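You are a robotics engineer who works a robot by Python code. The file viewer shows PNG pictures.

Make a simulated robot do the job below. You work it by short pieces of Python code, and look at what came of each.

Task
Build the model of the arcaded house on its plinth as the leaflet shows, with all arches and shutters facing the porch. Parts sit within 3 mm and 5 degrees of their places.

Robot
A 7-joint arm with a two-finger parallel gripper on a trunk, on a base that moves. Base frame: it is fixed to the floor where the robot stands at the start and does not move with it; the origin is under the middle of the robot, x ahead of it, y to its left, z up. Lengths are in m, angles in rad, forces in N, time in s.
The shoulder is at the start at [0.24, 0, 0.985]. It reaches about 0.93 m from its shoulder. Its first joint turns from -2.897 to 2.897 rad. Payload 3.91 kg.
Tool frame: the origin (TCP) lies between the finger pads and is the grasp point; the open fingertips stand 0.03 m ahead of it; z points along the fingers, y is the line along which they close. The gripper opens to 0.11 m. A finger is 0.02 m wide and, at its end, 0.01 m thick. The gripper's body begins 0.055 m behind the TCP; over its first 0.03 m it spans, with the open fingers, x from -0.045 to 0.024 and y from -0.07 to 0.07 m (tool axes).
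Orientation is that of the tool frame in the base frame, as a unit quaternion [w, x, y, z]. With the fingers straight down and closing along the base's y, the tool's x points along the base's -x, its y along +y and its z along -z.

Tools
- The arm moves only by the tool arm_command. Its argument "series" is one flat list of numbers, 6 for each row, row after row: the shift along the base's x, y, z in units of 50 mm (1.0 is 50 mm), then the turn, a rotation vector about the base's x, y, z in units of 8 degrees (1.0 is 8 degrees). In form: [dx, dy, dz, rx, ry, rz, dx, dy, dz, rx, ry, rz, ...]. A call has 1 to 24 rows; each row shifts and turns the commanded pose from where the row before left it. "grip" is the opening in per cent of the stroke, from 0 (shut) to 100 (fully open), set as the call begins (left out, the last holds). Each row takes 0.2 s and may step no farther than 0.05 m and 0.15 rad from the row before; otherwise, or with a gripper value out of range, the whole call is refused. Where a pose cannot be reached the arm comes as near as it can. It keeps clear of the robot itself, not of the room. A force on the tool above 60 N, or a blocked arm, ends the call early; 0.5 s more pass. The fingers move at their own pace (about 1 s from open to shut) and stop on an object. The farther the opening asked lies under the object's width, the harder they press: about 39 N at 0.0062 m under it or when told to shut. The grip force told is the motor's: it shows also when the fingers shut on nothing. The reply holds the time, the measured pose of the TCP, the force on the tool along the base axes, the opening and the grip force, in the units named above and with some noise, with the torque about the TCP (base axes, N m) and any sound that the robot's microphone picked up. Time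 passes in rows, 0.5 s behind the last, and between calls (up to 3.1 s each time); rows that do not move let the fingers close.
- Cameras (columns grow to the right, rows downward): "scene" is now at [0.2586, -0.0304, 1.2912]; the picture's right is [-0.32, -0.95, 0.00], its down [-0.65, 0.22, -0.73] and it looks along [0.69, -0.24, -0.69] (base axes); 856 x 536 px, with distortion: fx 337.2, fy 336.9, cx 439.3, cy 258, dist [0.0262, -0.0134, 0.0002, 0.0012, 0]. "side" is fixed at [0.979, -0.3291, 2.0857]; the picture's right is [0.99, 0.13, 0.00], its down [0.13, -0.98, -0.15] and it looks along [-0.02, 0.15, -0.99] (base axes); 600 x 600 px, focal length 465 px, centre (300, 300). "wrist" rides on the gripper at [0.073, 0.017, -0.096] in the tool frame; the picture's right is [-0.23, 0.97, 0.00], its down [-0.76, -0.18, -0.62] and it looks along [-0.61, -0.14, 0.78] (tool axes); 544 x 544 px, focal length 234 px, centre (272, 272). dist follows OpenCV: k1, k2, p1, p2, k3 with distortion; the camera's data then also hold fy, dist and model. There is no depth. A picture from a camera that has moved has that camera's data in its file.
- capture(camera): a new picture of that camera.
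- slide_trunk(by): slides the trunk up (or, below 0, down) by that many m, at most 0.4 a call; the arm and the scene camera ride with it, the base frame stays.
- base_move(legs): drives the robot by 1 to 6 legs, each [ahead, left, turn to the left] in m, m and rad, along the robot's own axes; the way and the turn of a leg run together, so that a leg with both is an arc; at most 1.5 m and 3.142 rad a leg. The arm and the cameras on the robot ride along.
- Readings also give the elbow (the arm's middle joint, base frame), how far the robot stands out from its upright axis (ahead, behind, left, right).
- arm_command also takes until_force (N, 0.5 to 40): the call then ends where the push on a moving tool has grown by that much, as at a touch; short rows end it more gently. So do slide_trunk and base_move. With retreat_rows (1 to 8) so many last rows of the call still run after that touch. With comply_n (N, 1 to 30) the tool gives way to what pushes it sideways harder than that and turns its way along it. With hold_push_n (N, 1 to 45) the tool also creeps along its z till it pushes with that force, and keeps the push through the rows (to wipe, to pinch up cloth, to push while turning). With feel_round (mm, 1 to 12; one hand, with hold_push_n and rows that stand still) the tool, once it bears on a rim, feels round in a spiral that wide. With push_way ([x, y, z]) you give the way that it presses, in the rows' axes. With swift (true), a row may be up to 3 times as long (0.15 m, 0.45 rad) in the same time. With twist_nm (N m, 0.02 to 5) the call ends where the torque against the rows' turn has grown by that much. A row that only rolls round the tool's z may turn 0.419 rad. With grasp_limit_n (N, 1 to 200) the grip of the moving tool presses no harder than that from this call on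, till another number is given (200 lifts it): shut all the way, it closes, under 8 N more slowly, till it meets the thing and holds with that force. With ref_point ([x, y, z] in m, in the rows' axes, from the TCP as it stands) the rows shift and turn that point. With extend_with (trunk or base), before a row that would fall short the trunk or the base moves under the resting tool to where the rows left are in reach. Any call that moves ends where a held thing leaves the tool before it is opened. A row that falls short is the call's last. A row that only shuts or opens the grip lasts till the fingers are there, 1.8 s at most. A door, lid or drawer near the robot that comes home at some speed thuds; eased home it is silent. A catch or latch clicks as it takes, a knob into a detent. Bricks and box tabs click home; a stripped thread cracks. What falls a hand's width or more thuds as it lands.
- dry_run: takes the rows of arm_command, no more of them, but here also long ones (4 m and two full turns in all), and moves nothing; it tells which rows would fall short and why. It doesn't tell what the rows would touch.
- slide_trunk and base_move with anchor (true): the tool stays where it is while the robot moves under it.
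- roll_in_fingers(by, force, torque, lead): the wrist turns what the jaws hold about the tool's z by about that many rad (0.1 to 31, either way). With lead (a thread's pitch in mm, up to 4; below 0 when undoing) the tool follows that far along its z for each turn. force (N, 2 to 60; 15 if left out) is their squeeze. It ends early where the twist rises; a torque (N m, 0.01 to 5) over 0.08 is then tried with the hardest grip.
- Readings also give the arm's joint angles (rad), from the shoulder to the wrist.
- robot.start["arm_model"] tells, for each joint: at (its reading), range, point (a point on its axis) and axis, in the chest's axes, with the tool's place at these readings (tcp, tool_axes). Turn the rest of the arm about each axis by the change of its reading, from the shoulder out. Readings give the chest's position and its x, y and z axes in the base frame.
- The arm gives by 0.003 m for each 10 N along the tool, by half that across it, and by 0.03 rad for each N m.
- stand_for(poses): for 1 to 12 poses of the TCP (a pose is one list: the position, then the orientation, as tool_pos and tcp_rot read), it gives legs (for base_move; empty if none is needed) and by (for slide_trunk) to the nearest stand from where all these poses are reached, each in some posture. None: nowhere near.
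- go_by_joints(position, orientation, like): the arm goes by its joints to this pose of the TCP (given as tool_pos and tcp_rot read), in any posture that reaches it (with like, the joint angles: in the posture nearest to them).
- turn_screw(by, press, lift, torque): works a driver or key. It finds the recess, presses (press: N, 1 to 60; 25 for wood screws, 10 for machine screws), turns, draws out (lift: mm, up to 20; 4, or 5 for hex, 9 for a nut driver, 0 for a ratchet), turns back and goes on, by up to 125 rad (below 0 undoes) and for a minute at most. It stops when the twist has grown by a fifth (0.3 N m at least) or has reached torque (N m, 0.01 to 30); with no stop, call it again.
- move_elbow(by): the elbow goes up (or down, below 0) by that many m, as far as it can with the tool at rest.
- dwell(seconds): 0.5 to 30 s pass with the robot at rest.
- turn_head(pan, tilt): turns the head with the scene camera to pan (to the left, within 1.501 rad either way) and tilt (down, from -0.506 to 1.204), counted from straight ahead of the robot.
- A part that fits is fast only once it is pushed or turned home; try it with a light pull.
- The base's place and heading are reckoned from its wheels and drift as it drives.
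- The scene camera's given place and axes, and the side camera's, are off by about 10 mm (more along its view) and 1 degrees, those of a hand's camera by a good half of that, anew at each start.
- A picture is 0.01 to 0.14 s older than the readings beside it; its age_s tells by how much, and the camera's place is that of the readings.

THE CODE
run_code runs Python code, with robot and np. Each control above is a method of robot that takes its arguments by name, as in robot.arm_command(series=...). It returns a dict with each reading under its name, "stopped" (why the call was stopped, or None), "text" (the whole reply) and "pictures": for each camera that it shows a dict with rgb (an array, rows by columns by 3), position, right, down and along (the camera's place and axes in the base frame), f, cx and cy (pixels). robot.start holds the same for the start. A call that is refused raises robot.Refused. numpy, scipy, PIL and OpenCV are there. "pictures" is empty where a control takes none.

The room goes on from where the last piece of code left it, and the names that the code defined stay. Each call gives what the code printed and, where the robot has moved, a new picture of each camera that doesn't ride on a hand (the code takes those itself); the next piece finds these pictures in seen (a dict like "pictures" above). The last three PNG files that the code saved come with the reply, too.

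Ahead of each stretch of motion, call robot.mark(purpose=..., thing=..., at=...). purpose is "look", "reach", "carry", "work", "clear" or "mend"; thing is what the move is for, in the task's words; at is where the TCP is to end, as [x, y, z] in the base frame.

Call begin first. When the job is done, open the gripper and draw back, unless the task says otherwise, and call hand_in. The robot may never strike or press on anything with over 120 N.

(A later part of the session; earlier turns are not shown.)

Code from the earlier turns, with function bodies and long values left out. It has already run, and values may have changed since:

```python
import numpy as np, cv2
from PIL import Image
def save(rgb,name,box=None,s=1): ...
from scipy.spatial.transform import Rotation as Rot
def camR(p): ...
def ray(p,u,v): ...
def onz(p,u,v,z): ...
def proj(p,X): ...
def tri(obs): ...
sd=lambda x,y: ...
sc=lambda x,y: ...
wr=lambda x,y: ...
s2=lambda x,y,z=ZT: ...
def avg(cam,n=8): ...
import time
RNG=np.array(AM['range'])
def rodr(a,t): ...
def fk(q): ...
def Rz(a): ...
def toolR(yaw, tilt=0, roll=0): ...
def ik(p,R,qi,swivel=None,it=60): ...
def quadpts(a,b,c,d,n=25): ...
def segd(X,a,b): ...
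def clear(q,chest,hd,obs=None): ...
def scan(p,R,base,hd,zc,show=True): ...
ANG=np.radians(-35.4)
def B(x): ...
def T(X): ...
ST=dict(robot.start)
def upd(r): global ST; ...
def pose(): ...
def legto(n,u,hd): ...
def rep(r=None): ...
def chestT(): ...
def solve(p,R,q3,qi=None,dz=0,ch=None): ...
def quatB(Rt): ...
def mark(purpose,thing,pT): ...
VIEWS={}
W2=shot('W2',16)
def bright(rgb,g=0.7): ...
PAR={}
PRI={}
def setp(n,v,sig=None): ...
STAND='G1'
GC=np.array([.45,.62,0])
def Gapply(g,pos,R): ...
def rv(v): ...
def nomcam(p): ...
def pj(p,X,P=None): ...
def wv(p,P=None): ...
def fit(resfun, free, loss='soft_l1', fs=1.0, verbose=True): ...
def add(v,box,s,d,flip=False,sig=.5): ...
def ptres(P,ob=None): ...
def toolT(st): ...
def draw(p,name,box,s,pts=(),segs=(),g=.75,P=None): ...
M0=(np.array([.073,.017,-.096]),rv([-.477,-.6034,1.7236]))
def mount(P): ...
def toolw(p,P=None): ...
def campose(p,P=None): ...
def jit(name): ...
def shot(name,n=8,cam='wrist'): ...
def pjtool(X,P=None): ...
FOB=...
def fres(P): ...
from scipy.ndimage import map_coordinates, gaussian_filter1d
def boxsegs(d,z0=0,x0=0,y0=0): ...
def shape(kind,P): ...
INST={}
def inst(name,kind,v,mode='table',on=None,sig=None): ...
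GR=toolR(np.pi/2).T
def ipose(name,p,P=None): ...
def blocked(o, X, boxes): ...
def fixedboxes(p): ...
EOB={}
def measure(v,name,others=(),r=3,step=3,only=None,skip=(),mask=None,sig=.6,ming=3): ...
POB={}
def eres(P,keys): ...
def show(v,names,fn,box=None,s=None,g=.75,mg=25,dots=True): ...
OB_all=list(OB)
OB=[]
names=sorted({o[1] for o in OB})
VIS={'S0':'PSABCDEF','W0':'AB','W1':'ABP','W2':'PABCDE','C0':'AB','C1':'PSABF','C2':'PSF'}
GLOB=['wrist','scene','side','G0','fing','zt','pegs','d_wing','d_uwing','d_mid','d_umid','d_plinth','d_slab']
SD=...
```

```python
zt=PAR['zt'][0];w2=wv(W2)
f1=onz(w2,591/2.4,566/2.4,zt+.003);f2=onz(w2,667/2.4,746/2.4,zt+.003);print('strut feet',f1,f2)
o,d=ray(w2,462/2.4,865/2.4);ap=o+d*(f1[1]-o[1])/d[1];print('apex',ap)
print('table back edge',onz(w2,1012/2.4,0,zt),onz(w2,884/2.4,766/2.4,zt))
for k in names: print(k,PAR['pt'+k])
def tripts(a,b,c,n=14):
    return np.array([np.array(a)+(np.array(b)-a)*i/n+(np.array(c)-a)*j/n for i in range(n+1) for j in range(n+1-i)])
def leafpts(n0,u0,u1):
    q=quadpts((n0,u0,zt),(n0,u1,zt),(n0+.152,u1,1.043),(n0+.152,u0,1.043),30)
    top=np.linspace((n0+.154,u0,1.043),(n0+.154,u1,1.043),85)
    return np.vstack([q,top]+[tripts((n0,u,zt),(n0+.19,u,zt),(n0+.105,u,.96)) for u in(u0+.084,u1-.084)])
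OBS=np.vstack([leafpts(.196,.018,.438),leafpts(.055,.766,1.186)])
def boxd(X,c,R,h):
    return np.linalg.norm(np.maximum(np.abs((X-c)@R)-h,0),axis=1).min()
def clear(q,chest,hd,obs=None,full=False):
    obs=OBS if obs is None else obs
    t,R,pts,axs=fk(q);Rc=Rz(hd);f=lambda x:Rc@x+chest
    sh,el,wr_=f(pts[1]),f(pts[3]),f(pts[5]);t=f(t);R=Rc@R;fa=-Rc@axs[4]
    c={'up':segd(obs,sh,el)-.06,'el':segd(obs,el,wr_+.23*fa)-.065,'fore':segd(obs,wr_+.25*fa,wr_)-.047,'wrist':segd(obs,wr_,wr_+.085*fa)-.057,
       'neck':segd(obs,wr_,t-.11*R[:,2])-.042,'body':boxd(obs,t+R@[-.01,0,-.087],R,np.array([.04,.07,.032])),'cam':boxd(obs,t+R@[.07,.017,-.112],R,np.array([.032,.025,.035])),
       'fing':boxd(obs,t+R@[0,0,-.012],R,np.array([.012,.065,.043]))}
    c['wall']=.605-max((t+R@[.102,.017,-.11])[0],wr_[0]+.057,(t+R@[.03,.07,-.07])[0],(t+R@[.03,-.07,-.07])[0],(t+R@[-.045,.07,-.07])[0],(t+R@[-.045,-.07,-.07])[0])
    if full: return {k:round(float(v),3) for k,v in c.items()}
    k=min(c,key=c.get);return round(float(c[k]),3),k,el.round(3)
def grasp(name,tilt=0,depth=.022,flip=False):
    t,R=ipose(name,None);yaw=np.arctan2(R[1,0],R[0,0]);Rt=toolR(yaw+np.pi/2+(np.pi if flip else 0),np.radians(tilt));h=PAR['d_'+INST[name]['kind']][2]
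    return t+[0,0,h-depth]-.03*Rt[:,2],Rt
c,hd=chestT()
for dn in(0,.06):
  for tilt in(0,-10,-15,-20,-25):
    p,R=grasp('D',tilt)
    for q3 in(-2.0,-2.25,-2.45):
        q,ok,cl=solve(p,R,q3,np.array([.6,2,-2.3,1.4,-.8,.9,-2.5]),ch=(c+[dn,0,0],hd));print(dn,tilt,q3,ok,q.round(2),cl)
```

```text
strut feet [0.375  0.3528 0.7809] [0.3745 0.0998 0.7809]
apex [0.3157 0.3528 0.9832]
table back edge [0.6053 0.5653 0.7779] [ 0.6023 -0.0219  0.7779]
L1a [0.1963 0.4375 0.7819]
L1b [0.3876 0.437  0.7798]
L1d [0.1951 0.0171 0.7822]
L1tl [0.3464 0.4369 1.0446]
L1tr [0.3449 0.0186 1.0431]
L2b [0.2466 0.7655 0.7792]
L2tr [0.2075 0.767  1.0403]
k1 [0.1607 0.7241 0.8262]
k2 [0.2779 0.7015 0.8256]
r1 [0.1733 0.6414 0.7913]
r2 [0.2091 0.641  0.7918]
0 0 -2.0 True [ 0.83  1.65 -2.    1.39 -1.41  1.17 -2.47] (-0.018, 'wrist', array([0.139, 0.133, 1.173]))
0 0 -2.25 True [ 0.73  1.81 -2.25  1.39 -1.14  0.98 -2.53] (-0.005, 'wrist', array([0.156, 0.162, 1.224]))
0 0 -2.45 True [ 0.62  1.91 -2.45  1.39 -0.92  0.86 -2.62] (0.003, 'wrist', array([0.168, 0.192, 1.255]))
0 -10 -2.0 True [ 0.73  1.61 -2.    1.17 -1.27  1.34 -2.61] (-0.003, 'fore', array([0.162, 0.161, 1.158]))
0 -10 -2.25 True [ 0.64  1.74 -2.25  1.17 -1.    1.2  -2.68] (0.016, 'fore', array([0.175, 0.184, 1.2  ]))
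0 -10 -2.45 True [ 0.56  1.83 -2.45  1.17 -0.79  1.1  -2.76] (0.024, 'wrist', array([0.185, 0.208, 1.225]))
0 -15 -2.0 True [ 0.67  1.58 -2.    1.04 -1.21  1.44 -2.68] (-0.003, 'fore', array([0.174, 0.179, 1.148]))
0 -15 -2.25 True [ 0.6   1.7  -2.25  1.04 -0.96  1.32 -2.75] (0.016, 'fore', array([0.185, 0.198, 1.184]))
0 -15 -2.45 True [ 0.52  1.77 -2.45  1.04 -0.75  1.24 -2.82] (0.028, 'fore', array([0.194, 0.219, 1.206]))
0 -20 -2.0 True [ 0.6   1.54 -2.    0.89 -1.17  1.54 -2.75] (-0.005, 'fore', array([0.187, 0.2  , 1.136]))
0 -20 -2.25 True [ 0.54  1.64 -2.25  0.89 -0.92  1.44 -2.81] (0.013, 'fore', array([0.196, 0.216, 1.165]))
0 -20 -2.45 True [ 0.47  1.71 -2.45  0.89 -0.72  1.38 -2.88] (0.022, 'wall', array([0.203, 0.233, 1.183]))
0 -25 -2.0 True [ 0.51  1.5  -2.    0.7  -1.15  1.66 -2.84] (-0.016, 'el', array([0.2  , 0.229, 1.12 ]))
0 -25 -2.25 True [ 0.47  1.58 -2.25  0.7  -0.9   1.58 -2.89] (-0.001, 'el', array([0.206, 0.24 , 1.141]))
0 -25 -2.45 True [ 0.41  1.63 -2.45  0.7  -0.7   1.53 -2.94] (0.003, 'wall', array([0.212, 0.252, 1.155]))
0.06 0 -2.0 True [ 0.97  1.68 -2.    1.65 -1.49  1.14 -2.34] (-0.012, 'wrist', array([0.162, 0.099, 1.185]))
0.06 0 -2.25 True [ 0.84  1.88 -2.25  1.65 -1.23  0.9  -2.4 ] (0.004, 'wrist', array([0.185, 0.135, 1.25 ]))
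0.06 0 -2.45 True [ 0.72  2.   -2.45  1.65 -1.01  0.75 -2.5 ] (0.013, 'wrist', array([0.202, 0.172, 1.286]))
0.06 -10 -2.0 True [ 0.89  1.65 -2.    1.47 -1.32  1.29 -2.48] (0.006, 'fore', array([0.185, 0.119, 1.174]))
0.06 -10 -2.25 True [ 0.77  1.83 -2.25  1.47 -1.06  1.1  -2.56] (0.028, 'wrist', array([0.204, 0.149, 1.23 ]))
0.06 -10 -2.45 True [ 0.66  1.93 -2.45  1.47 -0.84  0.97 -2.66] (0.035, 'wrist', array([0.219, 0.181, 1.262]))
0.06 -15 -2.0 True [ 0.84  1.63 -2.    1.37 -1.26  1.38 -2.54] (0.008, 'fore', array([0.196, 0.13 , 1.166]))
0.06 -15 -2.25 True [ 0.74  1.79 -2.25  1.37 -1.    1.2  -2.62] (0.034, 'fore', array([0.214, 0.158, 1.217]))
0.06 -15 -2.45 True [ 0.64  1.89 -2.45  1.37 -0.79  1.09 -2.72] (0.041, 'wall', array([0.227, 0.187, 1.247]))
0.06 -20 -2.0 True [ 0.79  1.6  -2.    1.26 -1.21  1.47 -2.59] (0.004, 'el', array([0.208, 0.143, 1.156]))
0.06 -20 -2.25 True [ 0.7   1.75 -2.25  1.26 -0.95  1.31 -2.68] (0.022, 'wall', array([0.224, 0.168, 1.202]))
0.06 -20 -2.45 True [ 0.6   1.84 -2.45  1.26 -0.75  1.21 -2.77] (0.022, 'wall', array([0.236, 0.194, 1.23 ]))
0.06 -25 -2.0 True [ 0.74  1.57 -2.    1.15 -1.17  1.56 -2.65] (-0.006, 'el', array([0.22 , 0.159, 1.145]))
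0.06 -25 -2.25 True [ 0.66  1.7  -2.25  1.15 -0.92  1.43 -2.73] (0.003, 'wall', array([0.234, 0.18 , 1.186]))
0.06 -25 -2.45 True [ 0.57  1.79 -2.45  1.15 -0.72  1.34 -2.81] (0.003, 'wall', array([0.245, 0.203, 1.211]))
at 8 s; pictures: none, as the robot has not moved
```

```python
def chest_at(n,u,hd=0,z=1.16): return (np.array([n+.1415*np.cos(hd),u+.1415*np.sin(hd),z]),hd)
def best(p,R,ch,q7=None,q3s=(-1.5,-1.75,-2.0,-2.2,-2.4),q2max=2.05):
    out=[]
    for q3 in q3s:
        d=np.array(p)-ch[0];yaw=np.arctan2(R[1,0],R[0,0])-ch[1];q1=.35-(np.arctan2(d[1],d[0]-.1)-ch[1])
        q7=((-.5-q1-(yaw-np.pi/2))+np.pi)%(2*np.pi)-np.pi
        q,ok,cl=solve(p,R,q3,np.array([q1,1.8,q3,1.5,-1.1,1.1,q7]),ch=ch)
        q[6]=(q[6]+np.pi)%(2*np.pi)-np.pi
        t,Rr,_,_=fk(q);ok=np.linalg.norm(Rz(ch[1])@t+ch[0]-p)<1e-4 and np.all(q>=RNG[:,0]+.05) and np.all(q<=RNG[:,1]-.05) and q[1]<=q2max
        if ok: out.append((cl[0],q3,cl[1],q.round(2)))
    return max(out,key=lambda x:(x[0],x[1])) if out else None
def slot(y,z=0): 
    t,R=ipose('P',None);return t+R@[PAR['pegs'][2],y,PAR['d_plinth'][2]+z],R
for n,u in[(-.30,.38),(-.30,.5),(-.27,.45),(-.27,.55),(-.27,.62)]:
    ch=chest_at(n,u);print('base',n,u)
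    p,R=grasp('D',-12);print('  D',best(p,R,ch))
    Rp=toolR(np.pi/2,np.radians(-12));pp=slot(-.064)[0]+[0,0,.023]-.03*Rp[:,2];print('  place',best(pp,Rp,ch))
    p,R=grasp('B',0);print('  B',best(p,R,ch))
    p,R=grasp('F',0);print('  F',best(p,R,ch))
```

```text
base -0.3 0.38
  D (0.04, -2.4, 'wrist', array([ 0.7 ,  1.91, -2.4 ,  1.47, -0.88,  1.03, -2.65]))
  place (0.048, -2.4, 'wrist', array([ 0.31,  1.98, -2.4 ,  1.58, -0.8 ,  0.67, -0.86]))
  B None
  F None
base -0.3 0.5
  D (0.03, -2.4, 'wrist', array([ 0.84,  1.84, -2.4 ,  1.28, -0.89,  1.12, -2.9 ]))
  place (0.044, -2.4, 'wrist', array([ 0.54,  1.99, -2.4 ,  1.63, -0.77,  0.69, -1.09]))
  B None
  F None
base -0.27 0.45
  D (0.039, -2.4, 'wrist', array([ 0.85,  1.92, -2.4 ,  1.51, -0.92,  1.03, -2.75]))
  place (0.051, -2.4, 'wrist', array([ 0.47,  2.03, -2.4 ,  1.74, -0.84,  0.61, -0.91]))
  B None
  F None
base -0.27 0.55
  D (0.017, -2.2, 'fore', array([ 1.04,  1.75, -2.2 ,  1.31, -1.13,  1.23, -2.9 ]))
  place (0.046, -2.4, 'wrist', array([ 0.67,  2.03, -2.4 ,  1.74, -0.8 ,  0.65, -1.14]))
  B None
  F (-0.001, -1.5, 'wall', array([-0.16,  1.34, -1.5 ,  0.84, -1.79,  1.47,  2.4 ]))
base -0.27 0.62
  D None
  place (0.043, -2.4, 'wrist', array([ 0.79,  2.01, -2.4 ,  1.69, -0.76,  0.7 , -1.31]))
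  B (0.067, -1.75, 'fing', array([ 2.54,  0.96, -1.75,  2.33, -2.14,  1.86,  2.28]))
  F (-0.001, -1.5, 'wall', array([ 0.06,  1.3 , -1.5 ,  1.1 , -1.84,  1.51,  2.43]))
at 8 s; pictures: none, as the robot has not moved
```

```python
def cur():
    t,R=toolT(ST);return Gapply(PAR[STAND],t,R)
def toOdo(p,R):
    g=PAR[STAND];Rg=Rz(-g[2]);return Rg@(np.array(p)-GC-[g[0],g[1],0])+GC,Rg@R
def chestW():
    c,hd=chestT();g=PAR[STAND];return Gapply(g,c,np.eye(3))[0],hd+g[2]
def path(wps,v=.04,wv_=.125,start=None,blend=.03,ease=True):
    # wps: list of (p,R[,turn]) in the world frame; returns one pose per row
    p0,R0_=start or cur();Ps=[p0];Rs=[R0_];tt=[0]
    for w_ in wps:
        p,R=np.array(w_[0],float),w_[1];vv=w_[2] if len(w_)>2 else v
        a=np.linalg.norm(Rot.from_matrix(R@Rs[-1].T).as_rotvec());tt.append(tt[-1]+max(np.linalg.norm(p-Ps[-1])/vv,a/wv_,1e-3));Ps.append(p);Rs.append(R)
    from scipy.spatial.transform import Slerp
    from scipy.ndimage import uniform_filter1d
    k=20;win=(1.6 if ease else 0);N=max(1,int(np.ceil(tt[-1]+win-1e-6)));sc=tt[-1]/(N-win)
    ts=np.clip((np.arange(-2*k,(N+2)*k+1)/k-win/2)*sc,0,tt[-1])
    PP=np.array([np.interp(ts,tt,np.array(Ps)[:,i]) for i in range(3)]).T;QQ=Slerp(tt,Rot.from_matrix(Rs))(ts).as_quat()
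    for i in range(1,len(QQ)):
        if QQ[i]@QQ[i-1]<0: QQ[i]*=-1
    if ease: PP=uniform_filter1d(PP,int(win*k)+1,axis=0,mode='nearest');QQ=uniform_filter1d(QQ,int(win*k)+1,axis=0,mode='nearest')
    out=[(PP[(2+i)*k],Rot.from_quat(QQ[(2+i)*k]).as_matrix()) for i in range(1,N+1)];out[-1]=(Ps[-1],Rs[-1]);return out
def series(poses,start=None):
    p,R=start or cur();M=Rz(ANG-PAR[STAND][2]);s=[]
    for p2,R2 in poses:
        s+=list(M@(p2-p)/.05)+list(M@Rot.from_matrix(R2@R.T).as_rotvec()/np.radians(8));p,R=p2,R2
    return [round(float(x),5) for x in s]
def sim(poses,q3=None,every=1):
    c,hd=chestW();q=np.array(ST['joint angles']);out=[]
    for i,(p,R) in enumerate(poses):
        q,ok=ik(Rz(-hd)@(p-c),Rz(-hd)@R,q,None if q3 is None else (2,q3))
        lim=np.minimum(q-RNG[:,0],RNG[:,1]-q)
        if i%every==0 or i==len(poses)-1: print(i,p.round(3),q.round(2),'' if ok and lim.min()>.03 else 'LIMIT',clear(q,c,hd))
LAST={}
def run(poses,start=None,still=0,**kw):
    s=series(poses,start)+[0.]*6*still
    for i in range(0,len(s),144):
        r=upd(robot.arm_command(series=s[i:i+144],**kw))
        if r['stopped']: break
    LAST['r']=r;LAST['goal']=poses[-1] if poses else None;rp();return r
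def rp():
    p,R=cur();g=LAST.get('goal');x,y,h=ST['robot x, y, heading'];M=Rz(-ANG+PAR[STAND][2])
    print('t',ST['time'],'stop',ST['stopped'],'TCP',p,'F',(M@ST['force']).round(1),'Tq',(M@ST['wrist_torque']).round(2),'w',ST['gripper_width'],ST['finger_force'])
    if g: print('   err mm',((p-g[0])*1e3).round(1),'deg',np.degrees(Rot.from_matrix(R@g[1].T).as_rotvec()).round(2))
    c,hd=chestW();print('   q',ST['joint angles'],'chest',c.round(3),round(np.degrees(hd),1),'clear',clear(np.array(ST['joint angles']),c,hd))
    extra=[l for l in ST['text'].split('\n') if l.split(':')[0] not in('time','tool_pos','tcp_rot','force','wrist_torque','gripper_width','finger_force','joint angles','elbow','trunk travel left (down, up)','robot x, y, heading','stands out','chest position','chest axes','head pan, tilt')]
    if extra: print('   ',extra)
def newstand(sig=(.004,.004,.008)):
    global STAND
    g=PAR[STAND].copy();STAND='G%d'%(int(STAND[1:])+1);setp(STAND,g,sig)
pD,RD=grasp('D',-12);hov=pD-.125*RD[:,2];print(pD,hov)
mark('reach','the first arcade wing',hov)
r=upd(robot.base_move(legs=[legto(-.292,.385,0)],anchor=True));newstand();rp();print(r['text'])
ps=path([(hov,RD)]);sim(ps)
print(robot.dry_run(series=series(ps))['text'])
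```

```text
[0.4531 0.2632 0.8302] [0.4787 0.2588 0.9525]
t 9.8 stop None TCP [0.4432 0.5214 1.0209] F [-1.2 -0.2 -0.6] Tq [ 0.01 -0.03  0.  ] w 0.1098 0.2
   q [0.466, 2.066, -1.88, 1.695, -1.189, 1.424, -0.478] chest [-0.153  0.387  1.16 ] 0.2 clear (0.064, 'body', array([0.25 , 0.273, 1.321]))
time: 9.8
tool_pos: [0.9692, -0.3655, 1.0209]
tcp_rot: [0.047, 0.883, 0.459, -0.093]
force: [-1.1, 0.5, -0.6]
wrist_torque: [-0.01, -0.03, 0.0]
gripper_width: 0.1098
finger_force: 0.2
joint angles: [0.466, 2.066, -1.88, 1.695, -1.189, 1.424, -0.478]
elbow: [0.6711, -0.4541, 1.3237]
trunk travel left (down, up): [-0.676, 0.007]
robot x, y, heading: [0.2906, -0.0489, -0.615]
stands out: [0.806, 0.34, 0.34, 0.34]
chest position: [0.4053, -0.1299, 1.1598]
chest axes: [[0.8183, -0.5748, 0.0003], [0.5748, 0.8183, 0.0002], [-0.0004, 0.0, 1.0]]
head pan, tilt: [-0.33, 0.756]
0 [0.444 0.515 1.019] [ 0.48  2.06 -1.87  1.7  -1.19  1.42 -0.53]  (0.06, 'body', array([0.249, 0.268, 1.32 ]))
1 [0.447 0.496 1.014] [ 0.54  2.04 -1.86  1.72 -1.21  1.4  -0.65]  (0.051, 'body', array([0.243, 0.25 , 1.315]))
2 [0.45  0.475 1.009] [ 0.6   2.02 -1.84  1.73 -1.22  1.39 -0.81]  (0.042, 'fing', array([0.237, 0.23 , 1.308]))
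3 [0.452 0.454 1.003] [ 0.66  2.   -1.83  1.74 -1.23  1.38 -0.96]  (0.039, 'body', array([0.23 , 0.212, 1.301]))
4 [0.455 0.432 0.998] [ 0.71  1.97 -1.82  1.73 -1.24  1.38 -1.12]  (0.033, 'body', array([0.223, 0.195, 1.292]))
5 [0.458 0.411 0.992] [ 0.76  1.94 -1.81  1.72 -1.24  1.38 -1.29]  (0.037, 'body', array([0.217, 0.179, 1.283]))
6 [0.461 0.39  0.987] [ 0.8   1.91 -1.8   1.7  -1.24  1.39 -1.45]  (0.042, 'body', array([0.21 , 0.166, 1.273]))
7 [0.464 0.369 0.981] [ 0.84  1.88 -1.8   1.68 -1.24  1.4  -1.62]  (0.045, 'cam', array([0.204, 0.154, 1.263]))
8 [0.467 0.348 0.976] [ 0.87  1.85 -1.79  1.64 -1.24  1.42 -1.8 ]  (0.042, 'cam', array([0.199, 0.145, 1.253]))
9 [0.47  0.327 0.97 ] [ 0.89  1.83 -1.79  1.6  -1.24  1.45 -1.97]  (0.041, 'cam', array([0.194, 0.137, 1.243]))
10 [0.472 0.305 0.965] [ 0.91  1.8  -1.79  1.56 -1.24  1.48 -2.14]  (0.04, 'cam', array([0.191, 0.131, 1.234]))
11 [0.475 0.284 0.959] [ 0.92  1.77 -1.79  1.5  -1.24  1.51 -2.31]  (0.037, 'wall', array([0.189, 0.126, 1.225]))
12 [0.478 0.266 0.954] [ 0.93  1.75 -1.79  1.45 -1.24  1.54 -2.47]  (0.03, 'wall', array([0.188, 0.124, 1.217]))
13 [0.479 0.259 0.953] [ 0.93  1.75 -1.79  1.43 -1.24  1.55 -2.52]  (0.027, 'wall', array([0.188, 0.123, 1.215]))
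every row is in reach
at 10 s; pictures: scene, side
```

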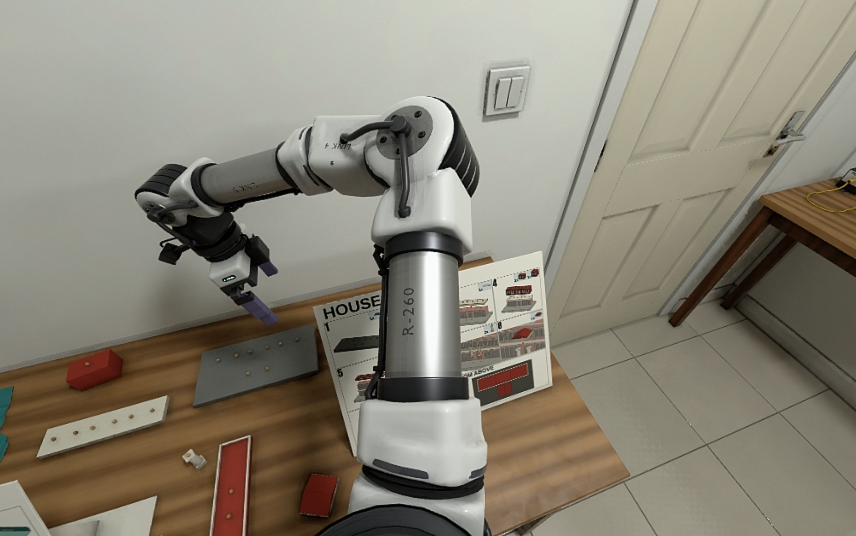

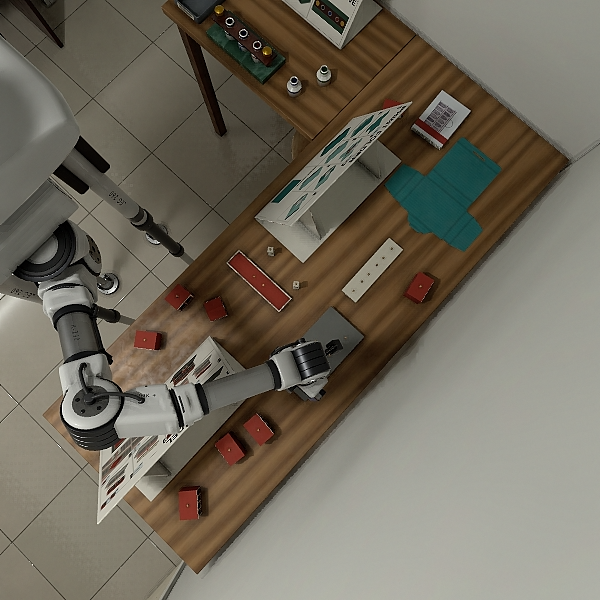

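```python
def pegmeas(v,name,others=(),sig=.6,rad=.0055):
    p=VIEWS[v];img=p['rgb'].astype(float);t,R=ipose(name,p);kind=INST[name]['kind'];segs,pts,boxes=shape(kind,PAR);o,Rc=campose(p);bs=fixedboxes(p);out={}
    for k in others:
        if k==name: continue
        t2,R2=ipose(k,p);bs+=[(t2+R2@c,R2,h+[.0006,.0006,0]) for c,h in shape(INST[k]['kind'],PAR)[2]]
    for k,x in pts.items():
        X=t+R@x
        if (X-o)@Rc[:,2]<.02: continue
        ring=X+np.array([[np.cos(a),np.sin(a),0] for a in np.arange(8)*np.pi/4])*rad
        if blocked(o,np.vstack([ring,ring-[0,0,.0025]]),bs).any(): continue
        U=pj(p,np.vstack([ring+[0,0,.002],ring-[0,0,.003]]));u0=pj(p,X)[0]
        if U.min()<2 or U[:,0].max()>img.shape[1]-2 or U[:,1].max()>img.shape[0]-2: continue
        for it in range(2):
            m=np.zeros(img.shape[:2],np.uint8);cv2.fillConvexPoly(m,cv2.convexHull(((U-.5)*16).astype(np.int32)),1,8,4)
            yy,xx=np.nonzero(m);c=img[yy,xx];s=c.sum(1)+30
            f=(c[:,0]-c[:,2])/s if kind in('plinth','slab','col') else (c[:,1]-.55*c[:,0]-.45*c[:,2])/s
            lo,hi=np.percentile(f,30),np.percentile(f,97)
            w_=np.clip((f-lo)/(hi-lo+1e-9)*2-.4,0,1)
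            if w_.sum()<1 or hi-lo<.02: u=None;break
            u=np.array([xx@w_,yy@w_])/w_.sum()+.5;U=U+(u-u0);u0=u
            if U.min()<1 or U.max()>img.shape[1]-1: break
        if u is not None: out[k]=(u[0],u[1],sig)
    POB[(v,name)]=out;return len(out)
def reg(v,insts,free,rs=(5,2),others=None,verbose=True,extra=(),skip={},pegs=True):
    others=list(INST) if others is None else others
    for r in rs:
        for k in insts:
            measure(v,k,others,r=r,skip=skip.get(k,()))
            if pegs: pegmeas(v,k,others)
        keys=[(v,k) for k in insts]+list(extra)
        SD=fit(lambda P:eres(P,keys),free,loss='cauchy',fs=max(1,r/2))
    if verbose:
        for k in insts: e=eres(PAR,[(v,k)]);print(' ',k,'n',len(e),'med',np.median(np.abs(e)).round(2) if len(e) else None,end=';')
        print()
        for f in free:
            n=f if isinstance(f,str) else f[0];print('  ',n,PAR[n],SD[n])
shot('W3');reg('W3','PCDEA',[STAND,'JW3'])
pD,RD=grasp('D',-12);hov=pD-.125*RD[:,2]-[.005,0,0]
ps=path([(hov,RD)])
run(ps,grip=62)
shot('W4');show('W4','DCE','a.png',(0,0,544,400),2.4)
```

```text
P n 67 med 0.16;  C n 35 med 0.14;  D n 42 med 0.15;  E n 21 med 0.33;  A n 25 med 0.43;
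   G2 [-0.0003  0.0007 -0.0006] [0.0005 0.0005 0.0016]
   JW3 [-0.      0.     -0.0006  0.0009 -0.0017 -0.    ] [0.0004 0.0004 0.0003 0.0011 0.0009 0.0015]
t 13.1 stop None TCP [0.473  0.2579 0.9527] F [-0.1 -0.7  1. ] Tq [ 0.05  0.03 -0.04] w 0.0683 0.0
   err mm [-0.8 -1.   0.2] deg [ 0.27 -0.12  0.04]
   q [0.963, 1.682, -1.717, 1.457, -1.314, 1.602, -2.499] chest [-0.153  0.387  1.161] 0.1 clear (0.034, 'wall', array([0.181, 0.114, 1.196]))
    ["joints allow a turn about the tool's z of: [5.76, -0.524]"]
a.png box (0, 0, 544, 400) s 2.4
at 13 s; pictures: scene, side, a.png
```

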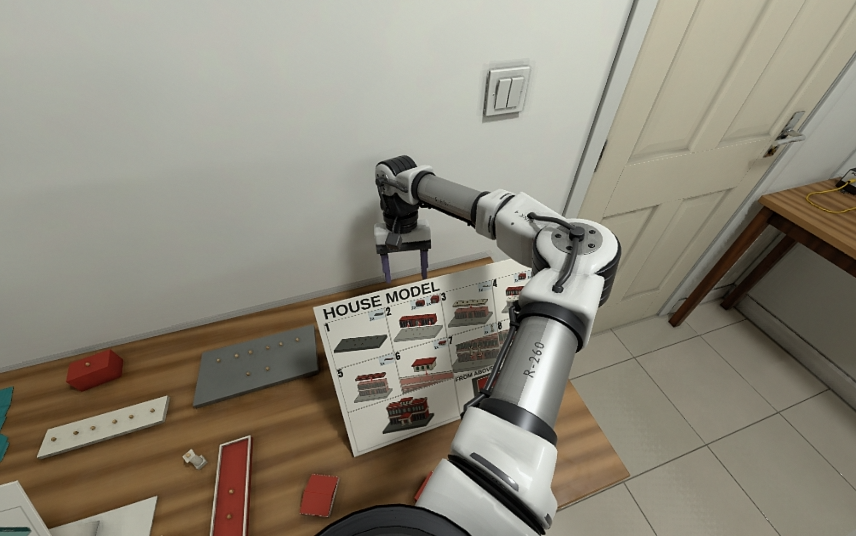

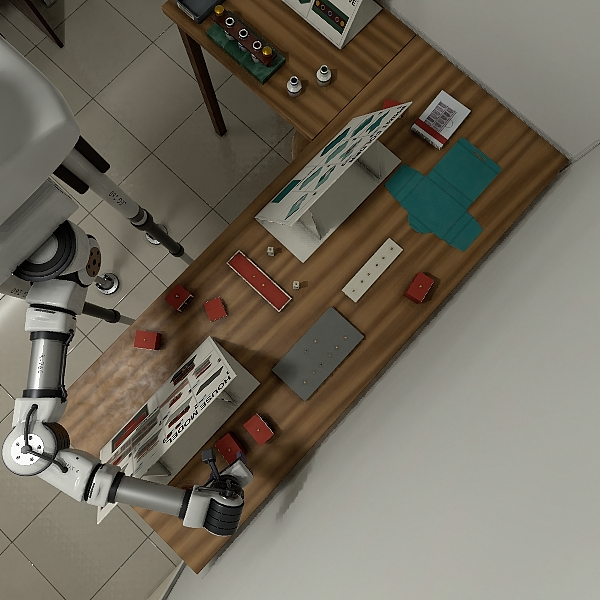

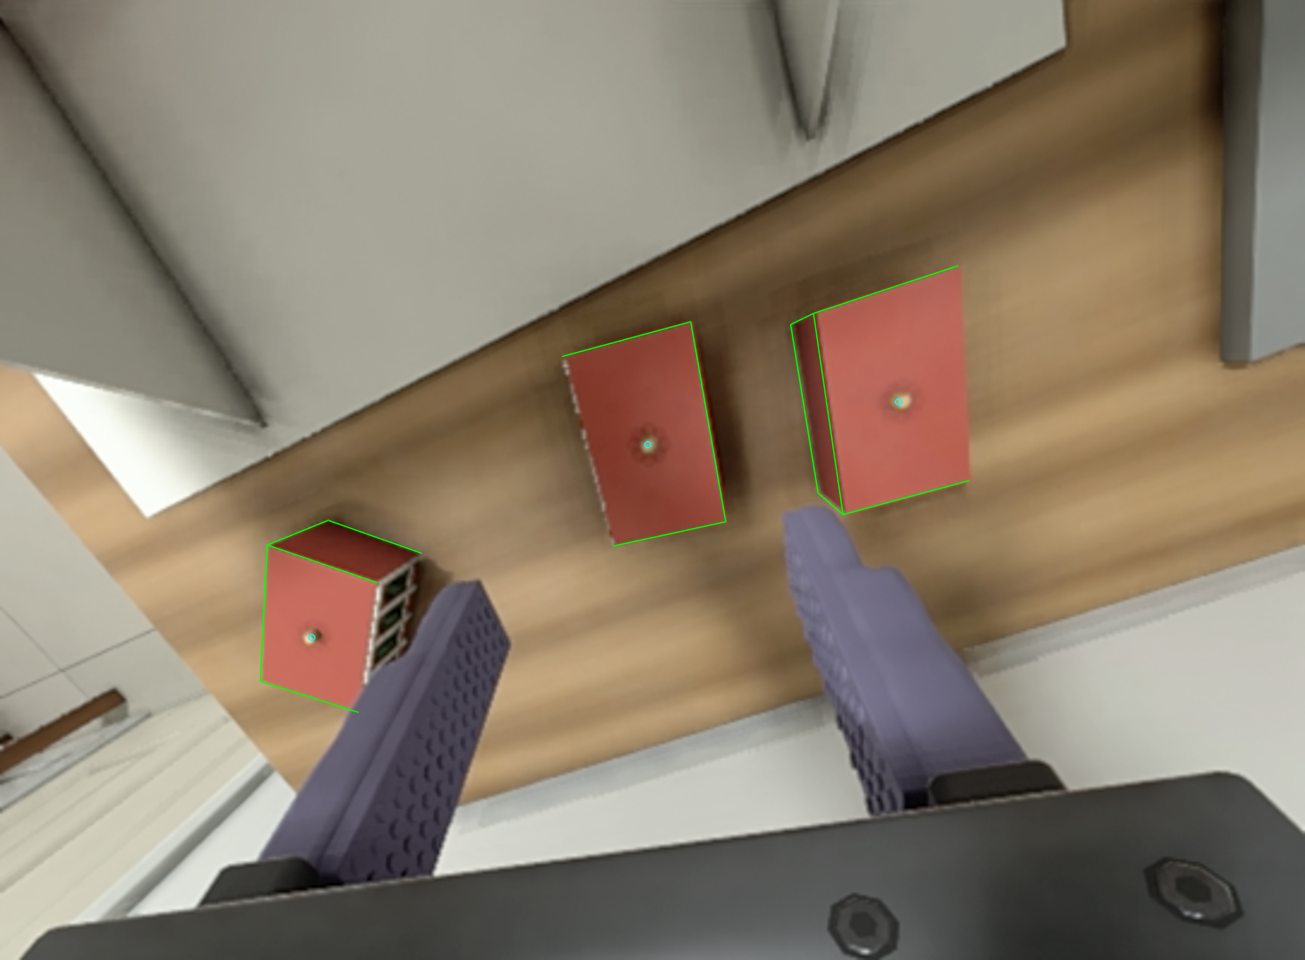

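```python
for k in 'DCEP': measure('W4',k,list(INST),r=2.5);pegmeas('W4',k,list(INST))
for k in 'PABCDE': pegmeas('W2',k,list(INST))
def fullfit(extra=()):
    keys=sorted(set(EOB)|set(POB));vs={v for v,k in keys};t0=time.time()
    Gs=sorted({VIEWS[v]['G'] for v in vs}-{'G1','G0'})
    SD=fit(lambda P:np.r_[ptres(P),fres(P),eres(P,keys)],GLOB+Gs+['J'+k for k in vs if k[0]!='S']+['pt'+k for k in names]+['o'+k for k in {k for v,k in keys}]+list(extra),loss='cauchy')
    print(time.time()-t0,np.median(np.abs(eres(PAR,keys))))
    for k in GLOB+Gs+['o'+k for k in INST if 'o'+k in SD]+['J'+k for k in sorted(vs) if k[0]=='W']: print(k,PAR[k],SD[k])
fullfit()
pD,RD=grasp('D',-12);p,R=cur()
for q3 in(-2.2,-2.3,-2.4,-2.5): print(q3,solve(p,R,q3,ch=chestW()),solve(pD,RD,q3,ch=chestW())[2])
```

```text
20.09788227081299 0.14452330144114517
wrist [ 0.0047 -0.0024  0.0158  0.0127 -0.0063  0.0006] [0.0003 0.0007 0.0012 0.0013 0.0015 0.0018]
scene [-0.0016 -0.0115 -0.009  -0.0197  0.0111 -0.0034] [0.0015 0.0017 0.002  0.0024 0.0026 0.0025]
side [-0.0025  0.0146  0.0121 -0.0127  0.0002  0.0048] [0.0052 0.0052 0.003  0.004  0.0041 0.0022]
G0 [ 0.0005 -0.0052 -0.0052] [0.0011 0.0016 0.0022]
fing [0.0096 0.0297 0.0001] [0.0002 0.0009 0.0003]
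zt [0.7781] [0.0011]
pegs [0.0179 0.0636 0.027  0.0268 0.0189 0.0036] [0.0001 0.0002 0.0002 0.0003 0.0003 0.0002]
d_wing [0.0467 0.0701 0.045 ] [0.0009 0.0003 0.0004]
d_uwing [0.0449 0.07   0.0456] [0.0008 0.0003 0.0004]
d_mid [0.0464 0.0562 0.0446] [0.0007 0.0003 0.0006]
d_umid [0.0455 0.0562 0.0452] [0.0009 0.0003 0.0005]
d_plinth [0.1245 0.2389 0.016 ] [0.0003 0.0006 0.0003]
d_slab [0.0522 0.2037 0.0092] [0.0003 0.0008 0.0004]
G2 [-0.0003  0.0005 -0.0006] [0.0006 0.0006 0.0016]
oP [ 0.4483  0.6051 -0.0071] [0.0006 0.0007 0.0026]
oS [0.4045 0.8819 0.0098] [0.0011 0.0013 0.0034]
oD [0.4469 0.2643 1.4032] [0.0006 0.0007 0.0056]
oF [0.5316 0.9257 3.3191] [0.0014 0.0014 0.0184]
oB [0.0844 0.3158 2.2024] [0.0007 0.0007 0.0059]
oC [0.4674 0.3511 4.6014] [0.0005 0.0007 0.0051]
oE [0.4641 0.0943 3.9715] [0.0009 0.001  0.0088]
oA [0.0643 0.4576 3.1809] [0.0008 0.0008 0.0073]
JW0 [ 0.     -0.      0.     -0.0001 -0.0004  0.    ] [0.0004 0.0004 0.0004 0.0014 0.0013 0.0014]
JW1 [ 0.0001  0.      0.0001  0.0006 -0.0004  0.0003] [0.0004 0.0004 0.0004 0.0012 0.0012 0.0011]
JW2 [-0.0001 -0.      0.0002 -0.0001  0.0008 -0.0005] [0.0004 0.0004 0.0003 0.0012 0.0011 0.0011]
JW3 [ 0.0001  0.0001 -0.0004  0.0009 -0.0009 -0.0001] [0.0004 0.0004 0.0003 0.0012 0.0011 0.0012]
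JW4 [-0.0001 -0.0001  0.0001 -0.0004  0.0002  0.0004] [0.0004 0.0004 0.0004 0.0013 0.0014 0.0012]
-2.2 (array([ 0.8089,  2.038 , -2.2   ,  1.4572, -0.8487,  1.2624, -2.6793]), True, (0.033, 'wall', array([0.196, 0.168, 1.305]))) (0.03, 'fore', array([0.208, 0.144, 1.22 ]))
-2.3 (array([ 0.7601,  2.0913, -2.3   ,  1.4572, -0.7554,  1.2132, -2.7297]), True, (0.033, 'wall', array([0.2  , 0.184, 1.32 ]))) (0.036, 'wrist', array([0.216, 0.159, 1.24 ]))
-2.4 (array([ 0.707 ,  2.1373, -2.4   ,  1.4572, -0.6633,  1.171 , -2.7825]), True, (0.033, 'wall', array([0.204, 0.2  , 1.333]))) (0.04, 'wrist', array([0.224, 0.175, 1.256]))
-2.5 (array([ 0.6503,  2.1764, -2.5   ,  1.4572, -0.5725,  1.1356, -2.8371]), False, (0.033, 'wall', array([0.208, 0.216, 1.343]))) (0.044, 'wrist', array([0.231, 0.192, 1.27 ]))
at 13 s; pictures: none, as the robot has not moved
```

```python
mark('reach','the first arcade wing',pD)
r=upd(robot.move_elbow(by=0.135));rp()
mid=pD-.055*RD[:,2]
ps=path([(mid,RD)],v=.025);sim(ps)
if ST['joint angles'][2]<-2.1:
    run(ps);print(solve(pD,RD,ST['joint angles'][2],ch=chestW()))
```

```text
t 14.4 stop None TCP [0.4739 0.258  0.9521] F [-0.2 -0.5 -0.1] Tq [-0.04 -0.03  0.01] w 0.0683 0.1
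   err mm [ 0.1 -0.8 -0.4] deg [ 0.1   0.07 -0.05]
   q [0.728, 2.124, -2.368, 1.457, -0.695, 1.185, -2.763] chest [-0.152  0.389  1.161] 0.1 clear (0.033, 'wall', array([0.203, 0.196, 1.328]))
0 [0.473 0.258 0.946] [ 0.72  2.11 -2.37  1.46 -0.7   1.18 -2.76]  (0.033, 'wall', array([0.206, 0.196, 1.325]))
1 [0.471 0.259 0.928] [ 0.72  2.09 -2.39  1.47 -0.72  1.15 -2.75]  (0.035, 'wall', array([0.209, 0.194, 1.317]))
2 [0.468 0.26  0.908] [ 0.71  2.06 -2.41  1.47 -0.74  1.11 -2.74]  (0.038, 'wall', array([0.214, 0.193, 1.308]))
3 [0.465 0.261 0.891] [ 0.7   2.04 -2.42  1.48 -0.75  1.08 -2.73]  (0.041, 'wall', array([0.218, 0.192, 1.299]))
4 [0.464 0.261 0.884] [ 0.7   2.03 -2.43  1.48 -0.76  1.07 -2.73]  (0.042, 'wall', array([0.219, 0.192, 1.295]))
t 15.9 stop None TCP [0.4648 0.2604 0.8843] F [ 0.  -0.4  0.3] Tq [-0.01 -0.03  0.01] w 0.0683 0.0
   err mm [ 0.4 -0.9 -0. ] deg [ 0.1   0.07 -0.08]
   q [0.812, 1.918, -2.22, 1.473, -0.963, 1.189, -2.623] chest [-0.153  0.388  1.16 ] 0.1 clear (0.042, 'wall', array([0.206, 0.158, 1.262]))
    ["joints allow a turn about the tool's z of: [5.76, -0.524]"]
(array([ 0.8244,  1.8099, -2.22  ,  1.4838, -1.0791,  1.1436, -2.5712]), True, (0.032, 'fore', array([0.209, 0.148, 1.224])))
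at 16 s; pictures: scene, side
```

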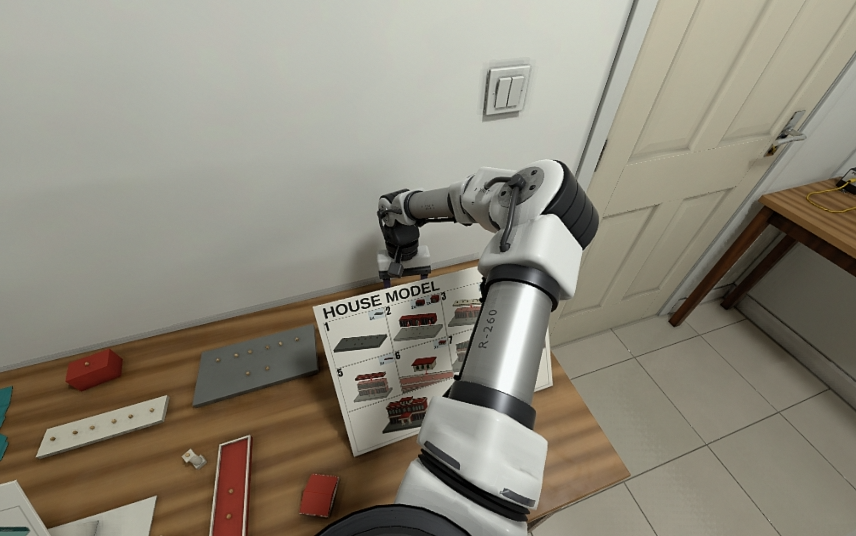

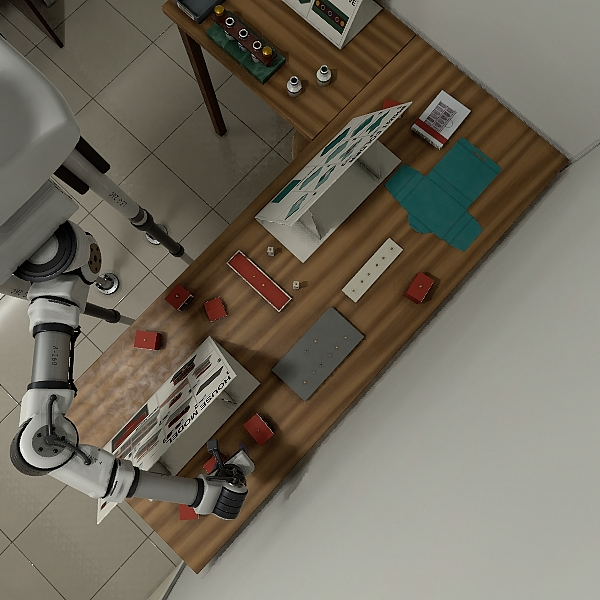

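```python
shot('W5');reg('W5','DCE',['oD','JW5'],rs=(2.5,),extra=[('W4','D'),('W3','D'),('W2','D')])
pD,RD=grasp('D',-12)
cmd=LAST['goal']
run(path([(pD,RD)],v=.025,start=cmd),start=cmd)
shot('W6');show('W6','D','a.png',(100,0,500,400),3)
```

```text
D n 23 med 0.43;  C n 125 med 0.19;  E n 89 med 0.18;
   oD [0.4469 0.2643 1.404 ] [0.0001 0.0001 0.0049]
   JW5 [0.0002 0.0005 0.0004 0.0005 0.0008 0.0017] [0.0001 0.0001 0.0001 0.001  0.0013 0.0004]
t 17.3 stop None TCP [0.458  0.2649 0.8528] F [ 4.9  2.5 49. ] Tq [-1.78 -0.03  0.09] w 0.0682 0.1
   err mm [ 4.9  1.6 22.3] deg [-2.93 -1.09  0.06]
   q [0.838, 1.819, -2.161, 1.497, -1.15, 1.201, -2.512] chest [-0.156  0.389  1.16 ] 0.1 clear (0.041, 'wrist', array([0.203, 0.146, 1.23 ]))
    ["joints allow a turn about the tool's z of: [5.76, -0.524]"]
a.png box (100, 0, 500, 400) s 3
at 17 s; pictures: scene, side, a.png
```

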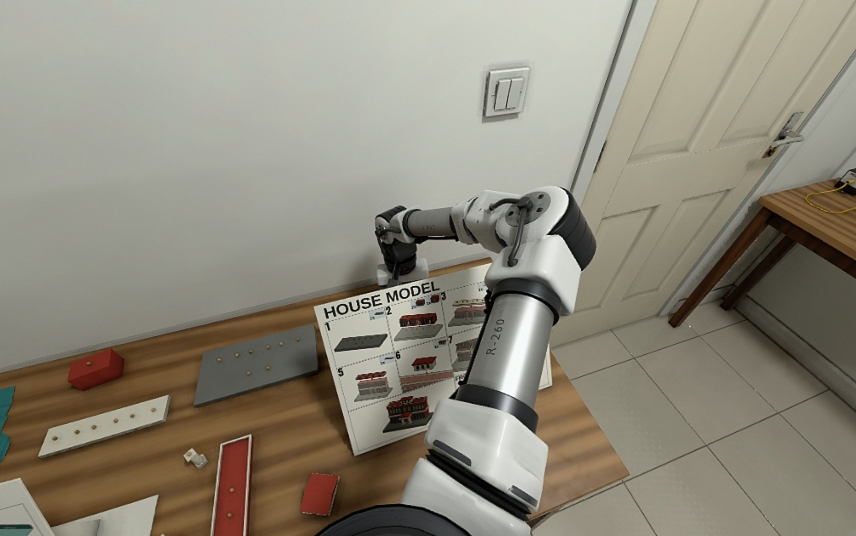

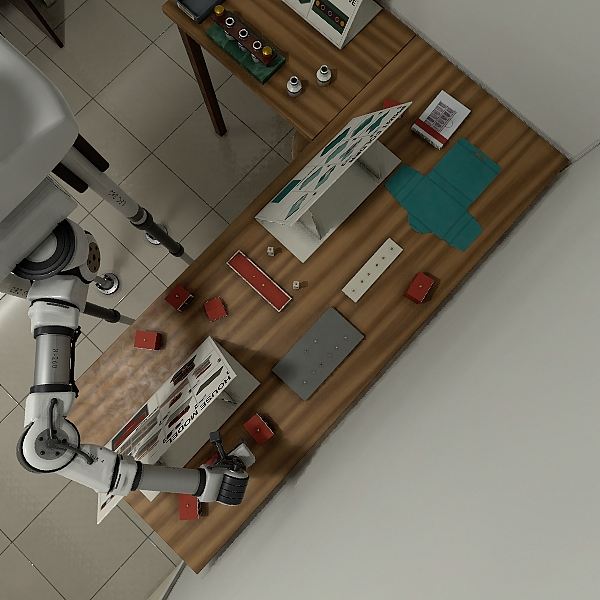

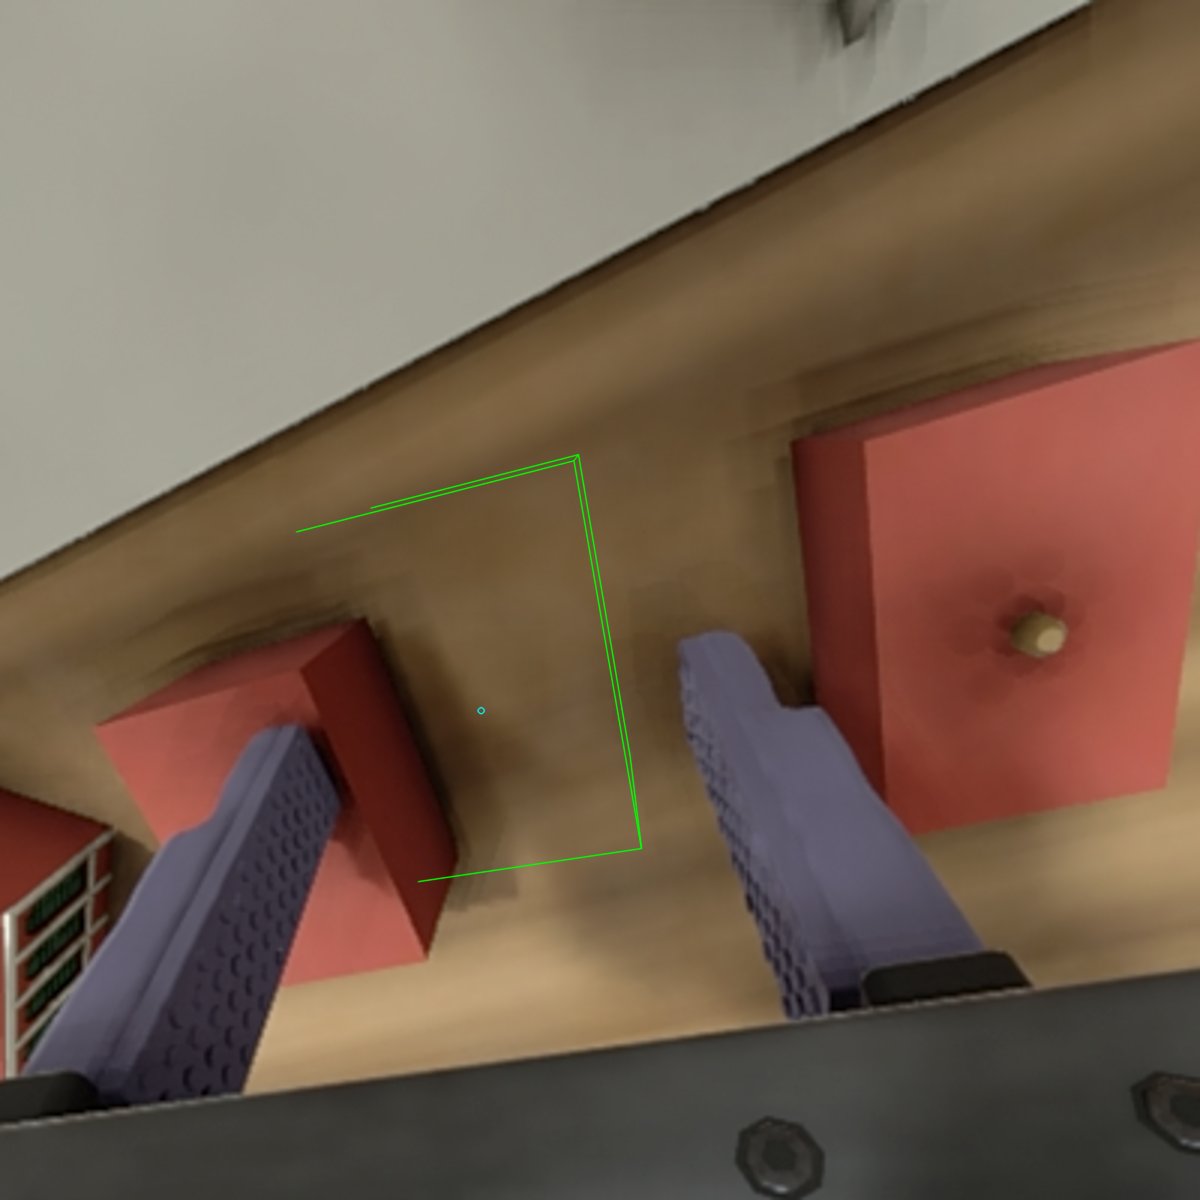

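```python
p,R=cur()
mark('mend','the first arcade wing',pD-.05*RD[:,2])
cmd=LAST['goal']
run(path([(pD-.052*RD[:,2],RD)],v=.03,start=cmd),start=cmd)
shot('W7')
show('W5','DCE','a.png',(0,0,544,400),2.4,dots=False);show('W7','DCE','b.png',(0,0,544,400),2.4,dots=False)
S7=shot('S7',cam='side');show('S7','PSABCDEF','c.png',(120,230,450,540),4)
```

```text
t 18.6 stop None TCP [0.4637 0.2621 0.8827] F [0.5 0.1 0.3] Tq [0.01 0.01 0.01] w 0.0683 0.0
   err mm [-0.   0.6  1.3] deg [ 0.01 -0.07 -0.12]
   q [0.864, 1.84, -2.103, 1.478, -1.084, 1.264, -2.567] chest [-0.153  0.388  1.161] 0.1 clear (0.042, 'cam', array([0.199, 0.141, 1.239]))
    ["joints allow a turn about the tool's z of: [5.76, -0.524]"]
a.png box (0, 0, 544, 400) s 2.4
b.png box (0, 0, 544, 400) s 2.4
c.png box (120, 230, 450, 540) s 4
at 19 s; pictures: scene, side, a.png, b.png, c.png
```

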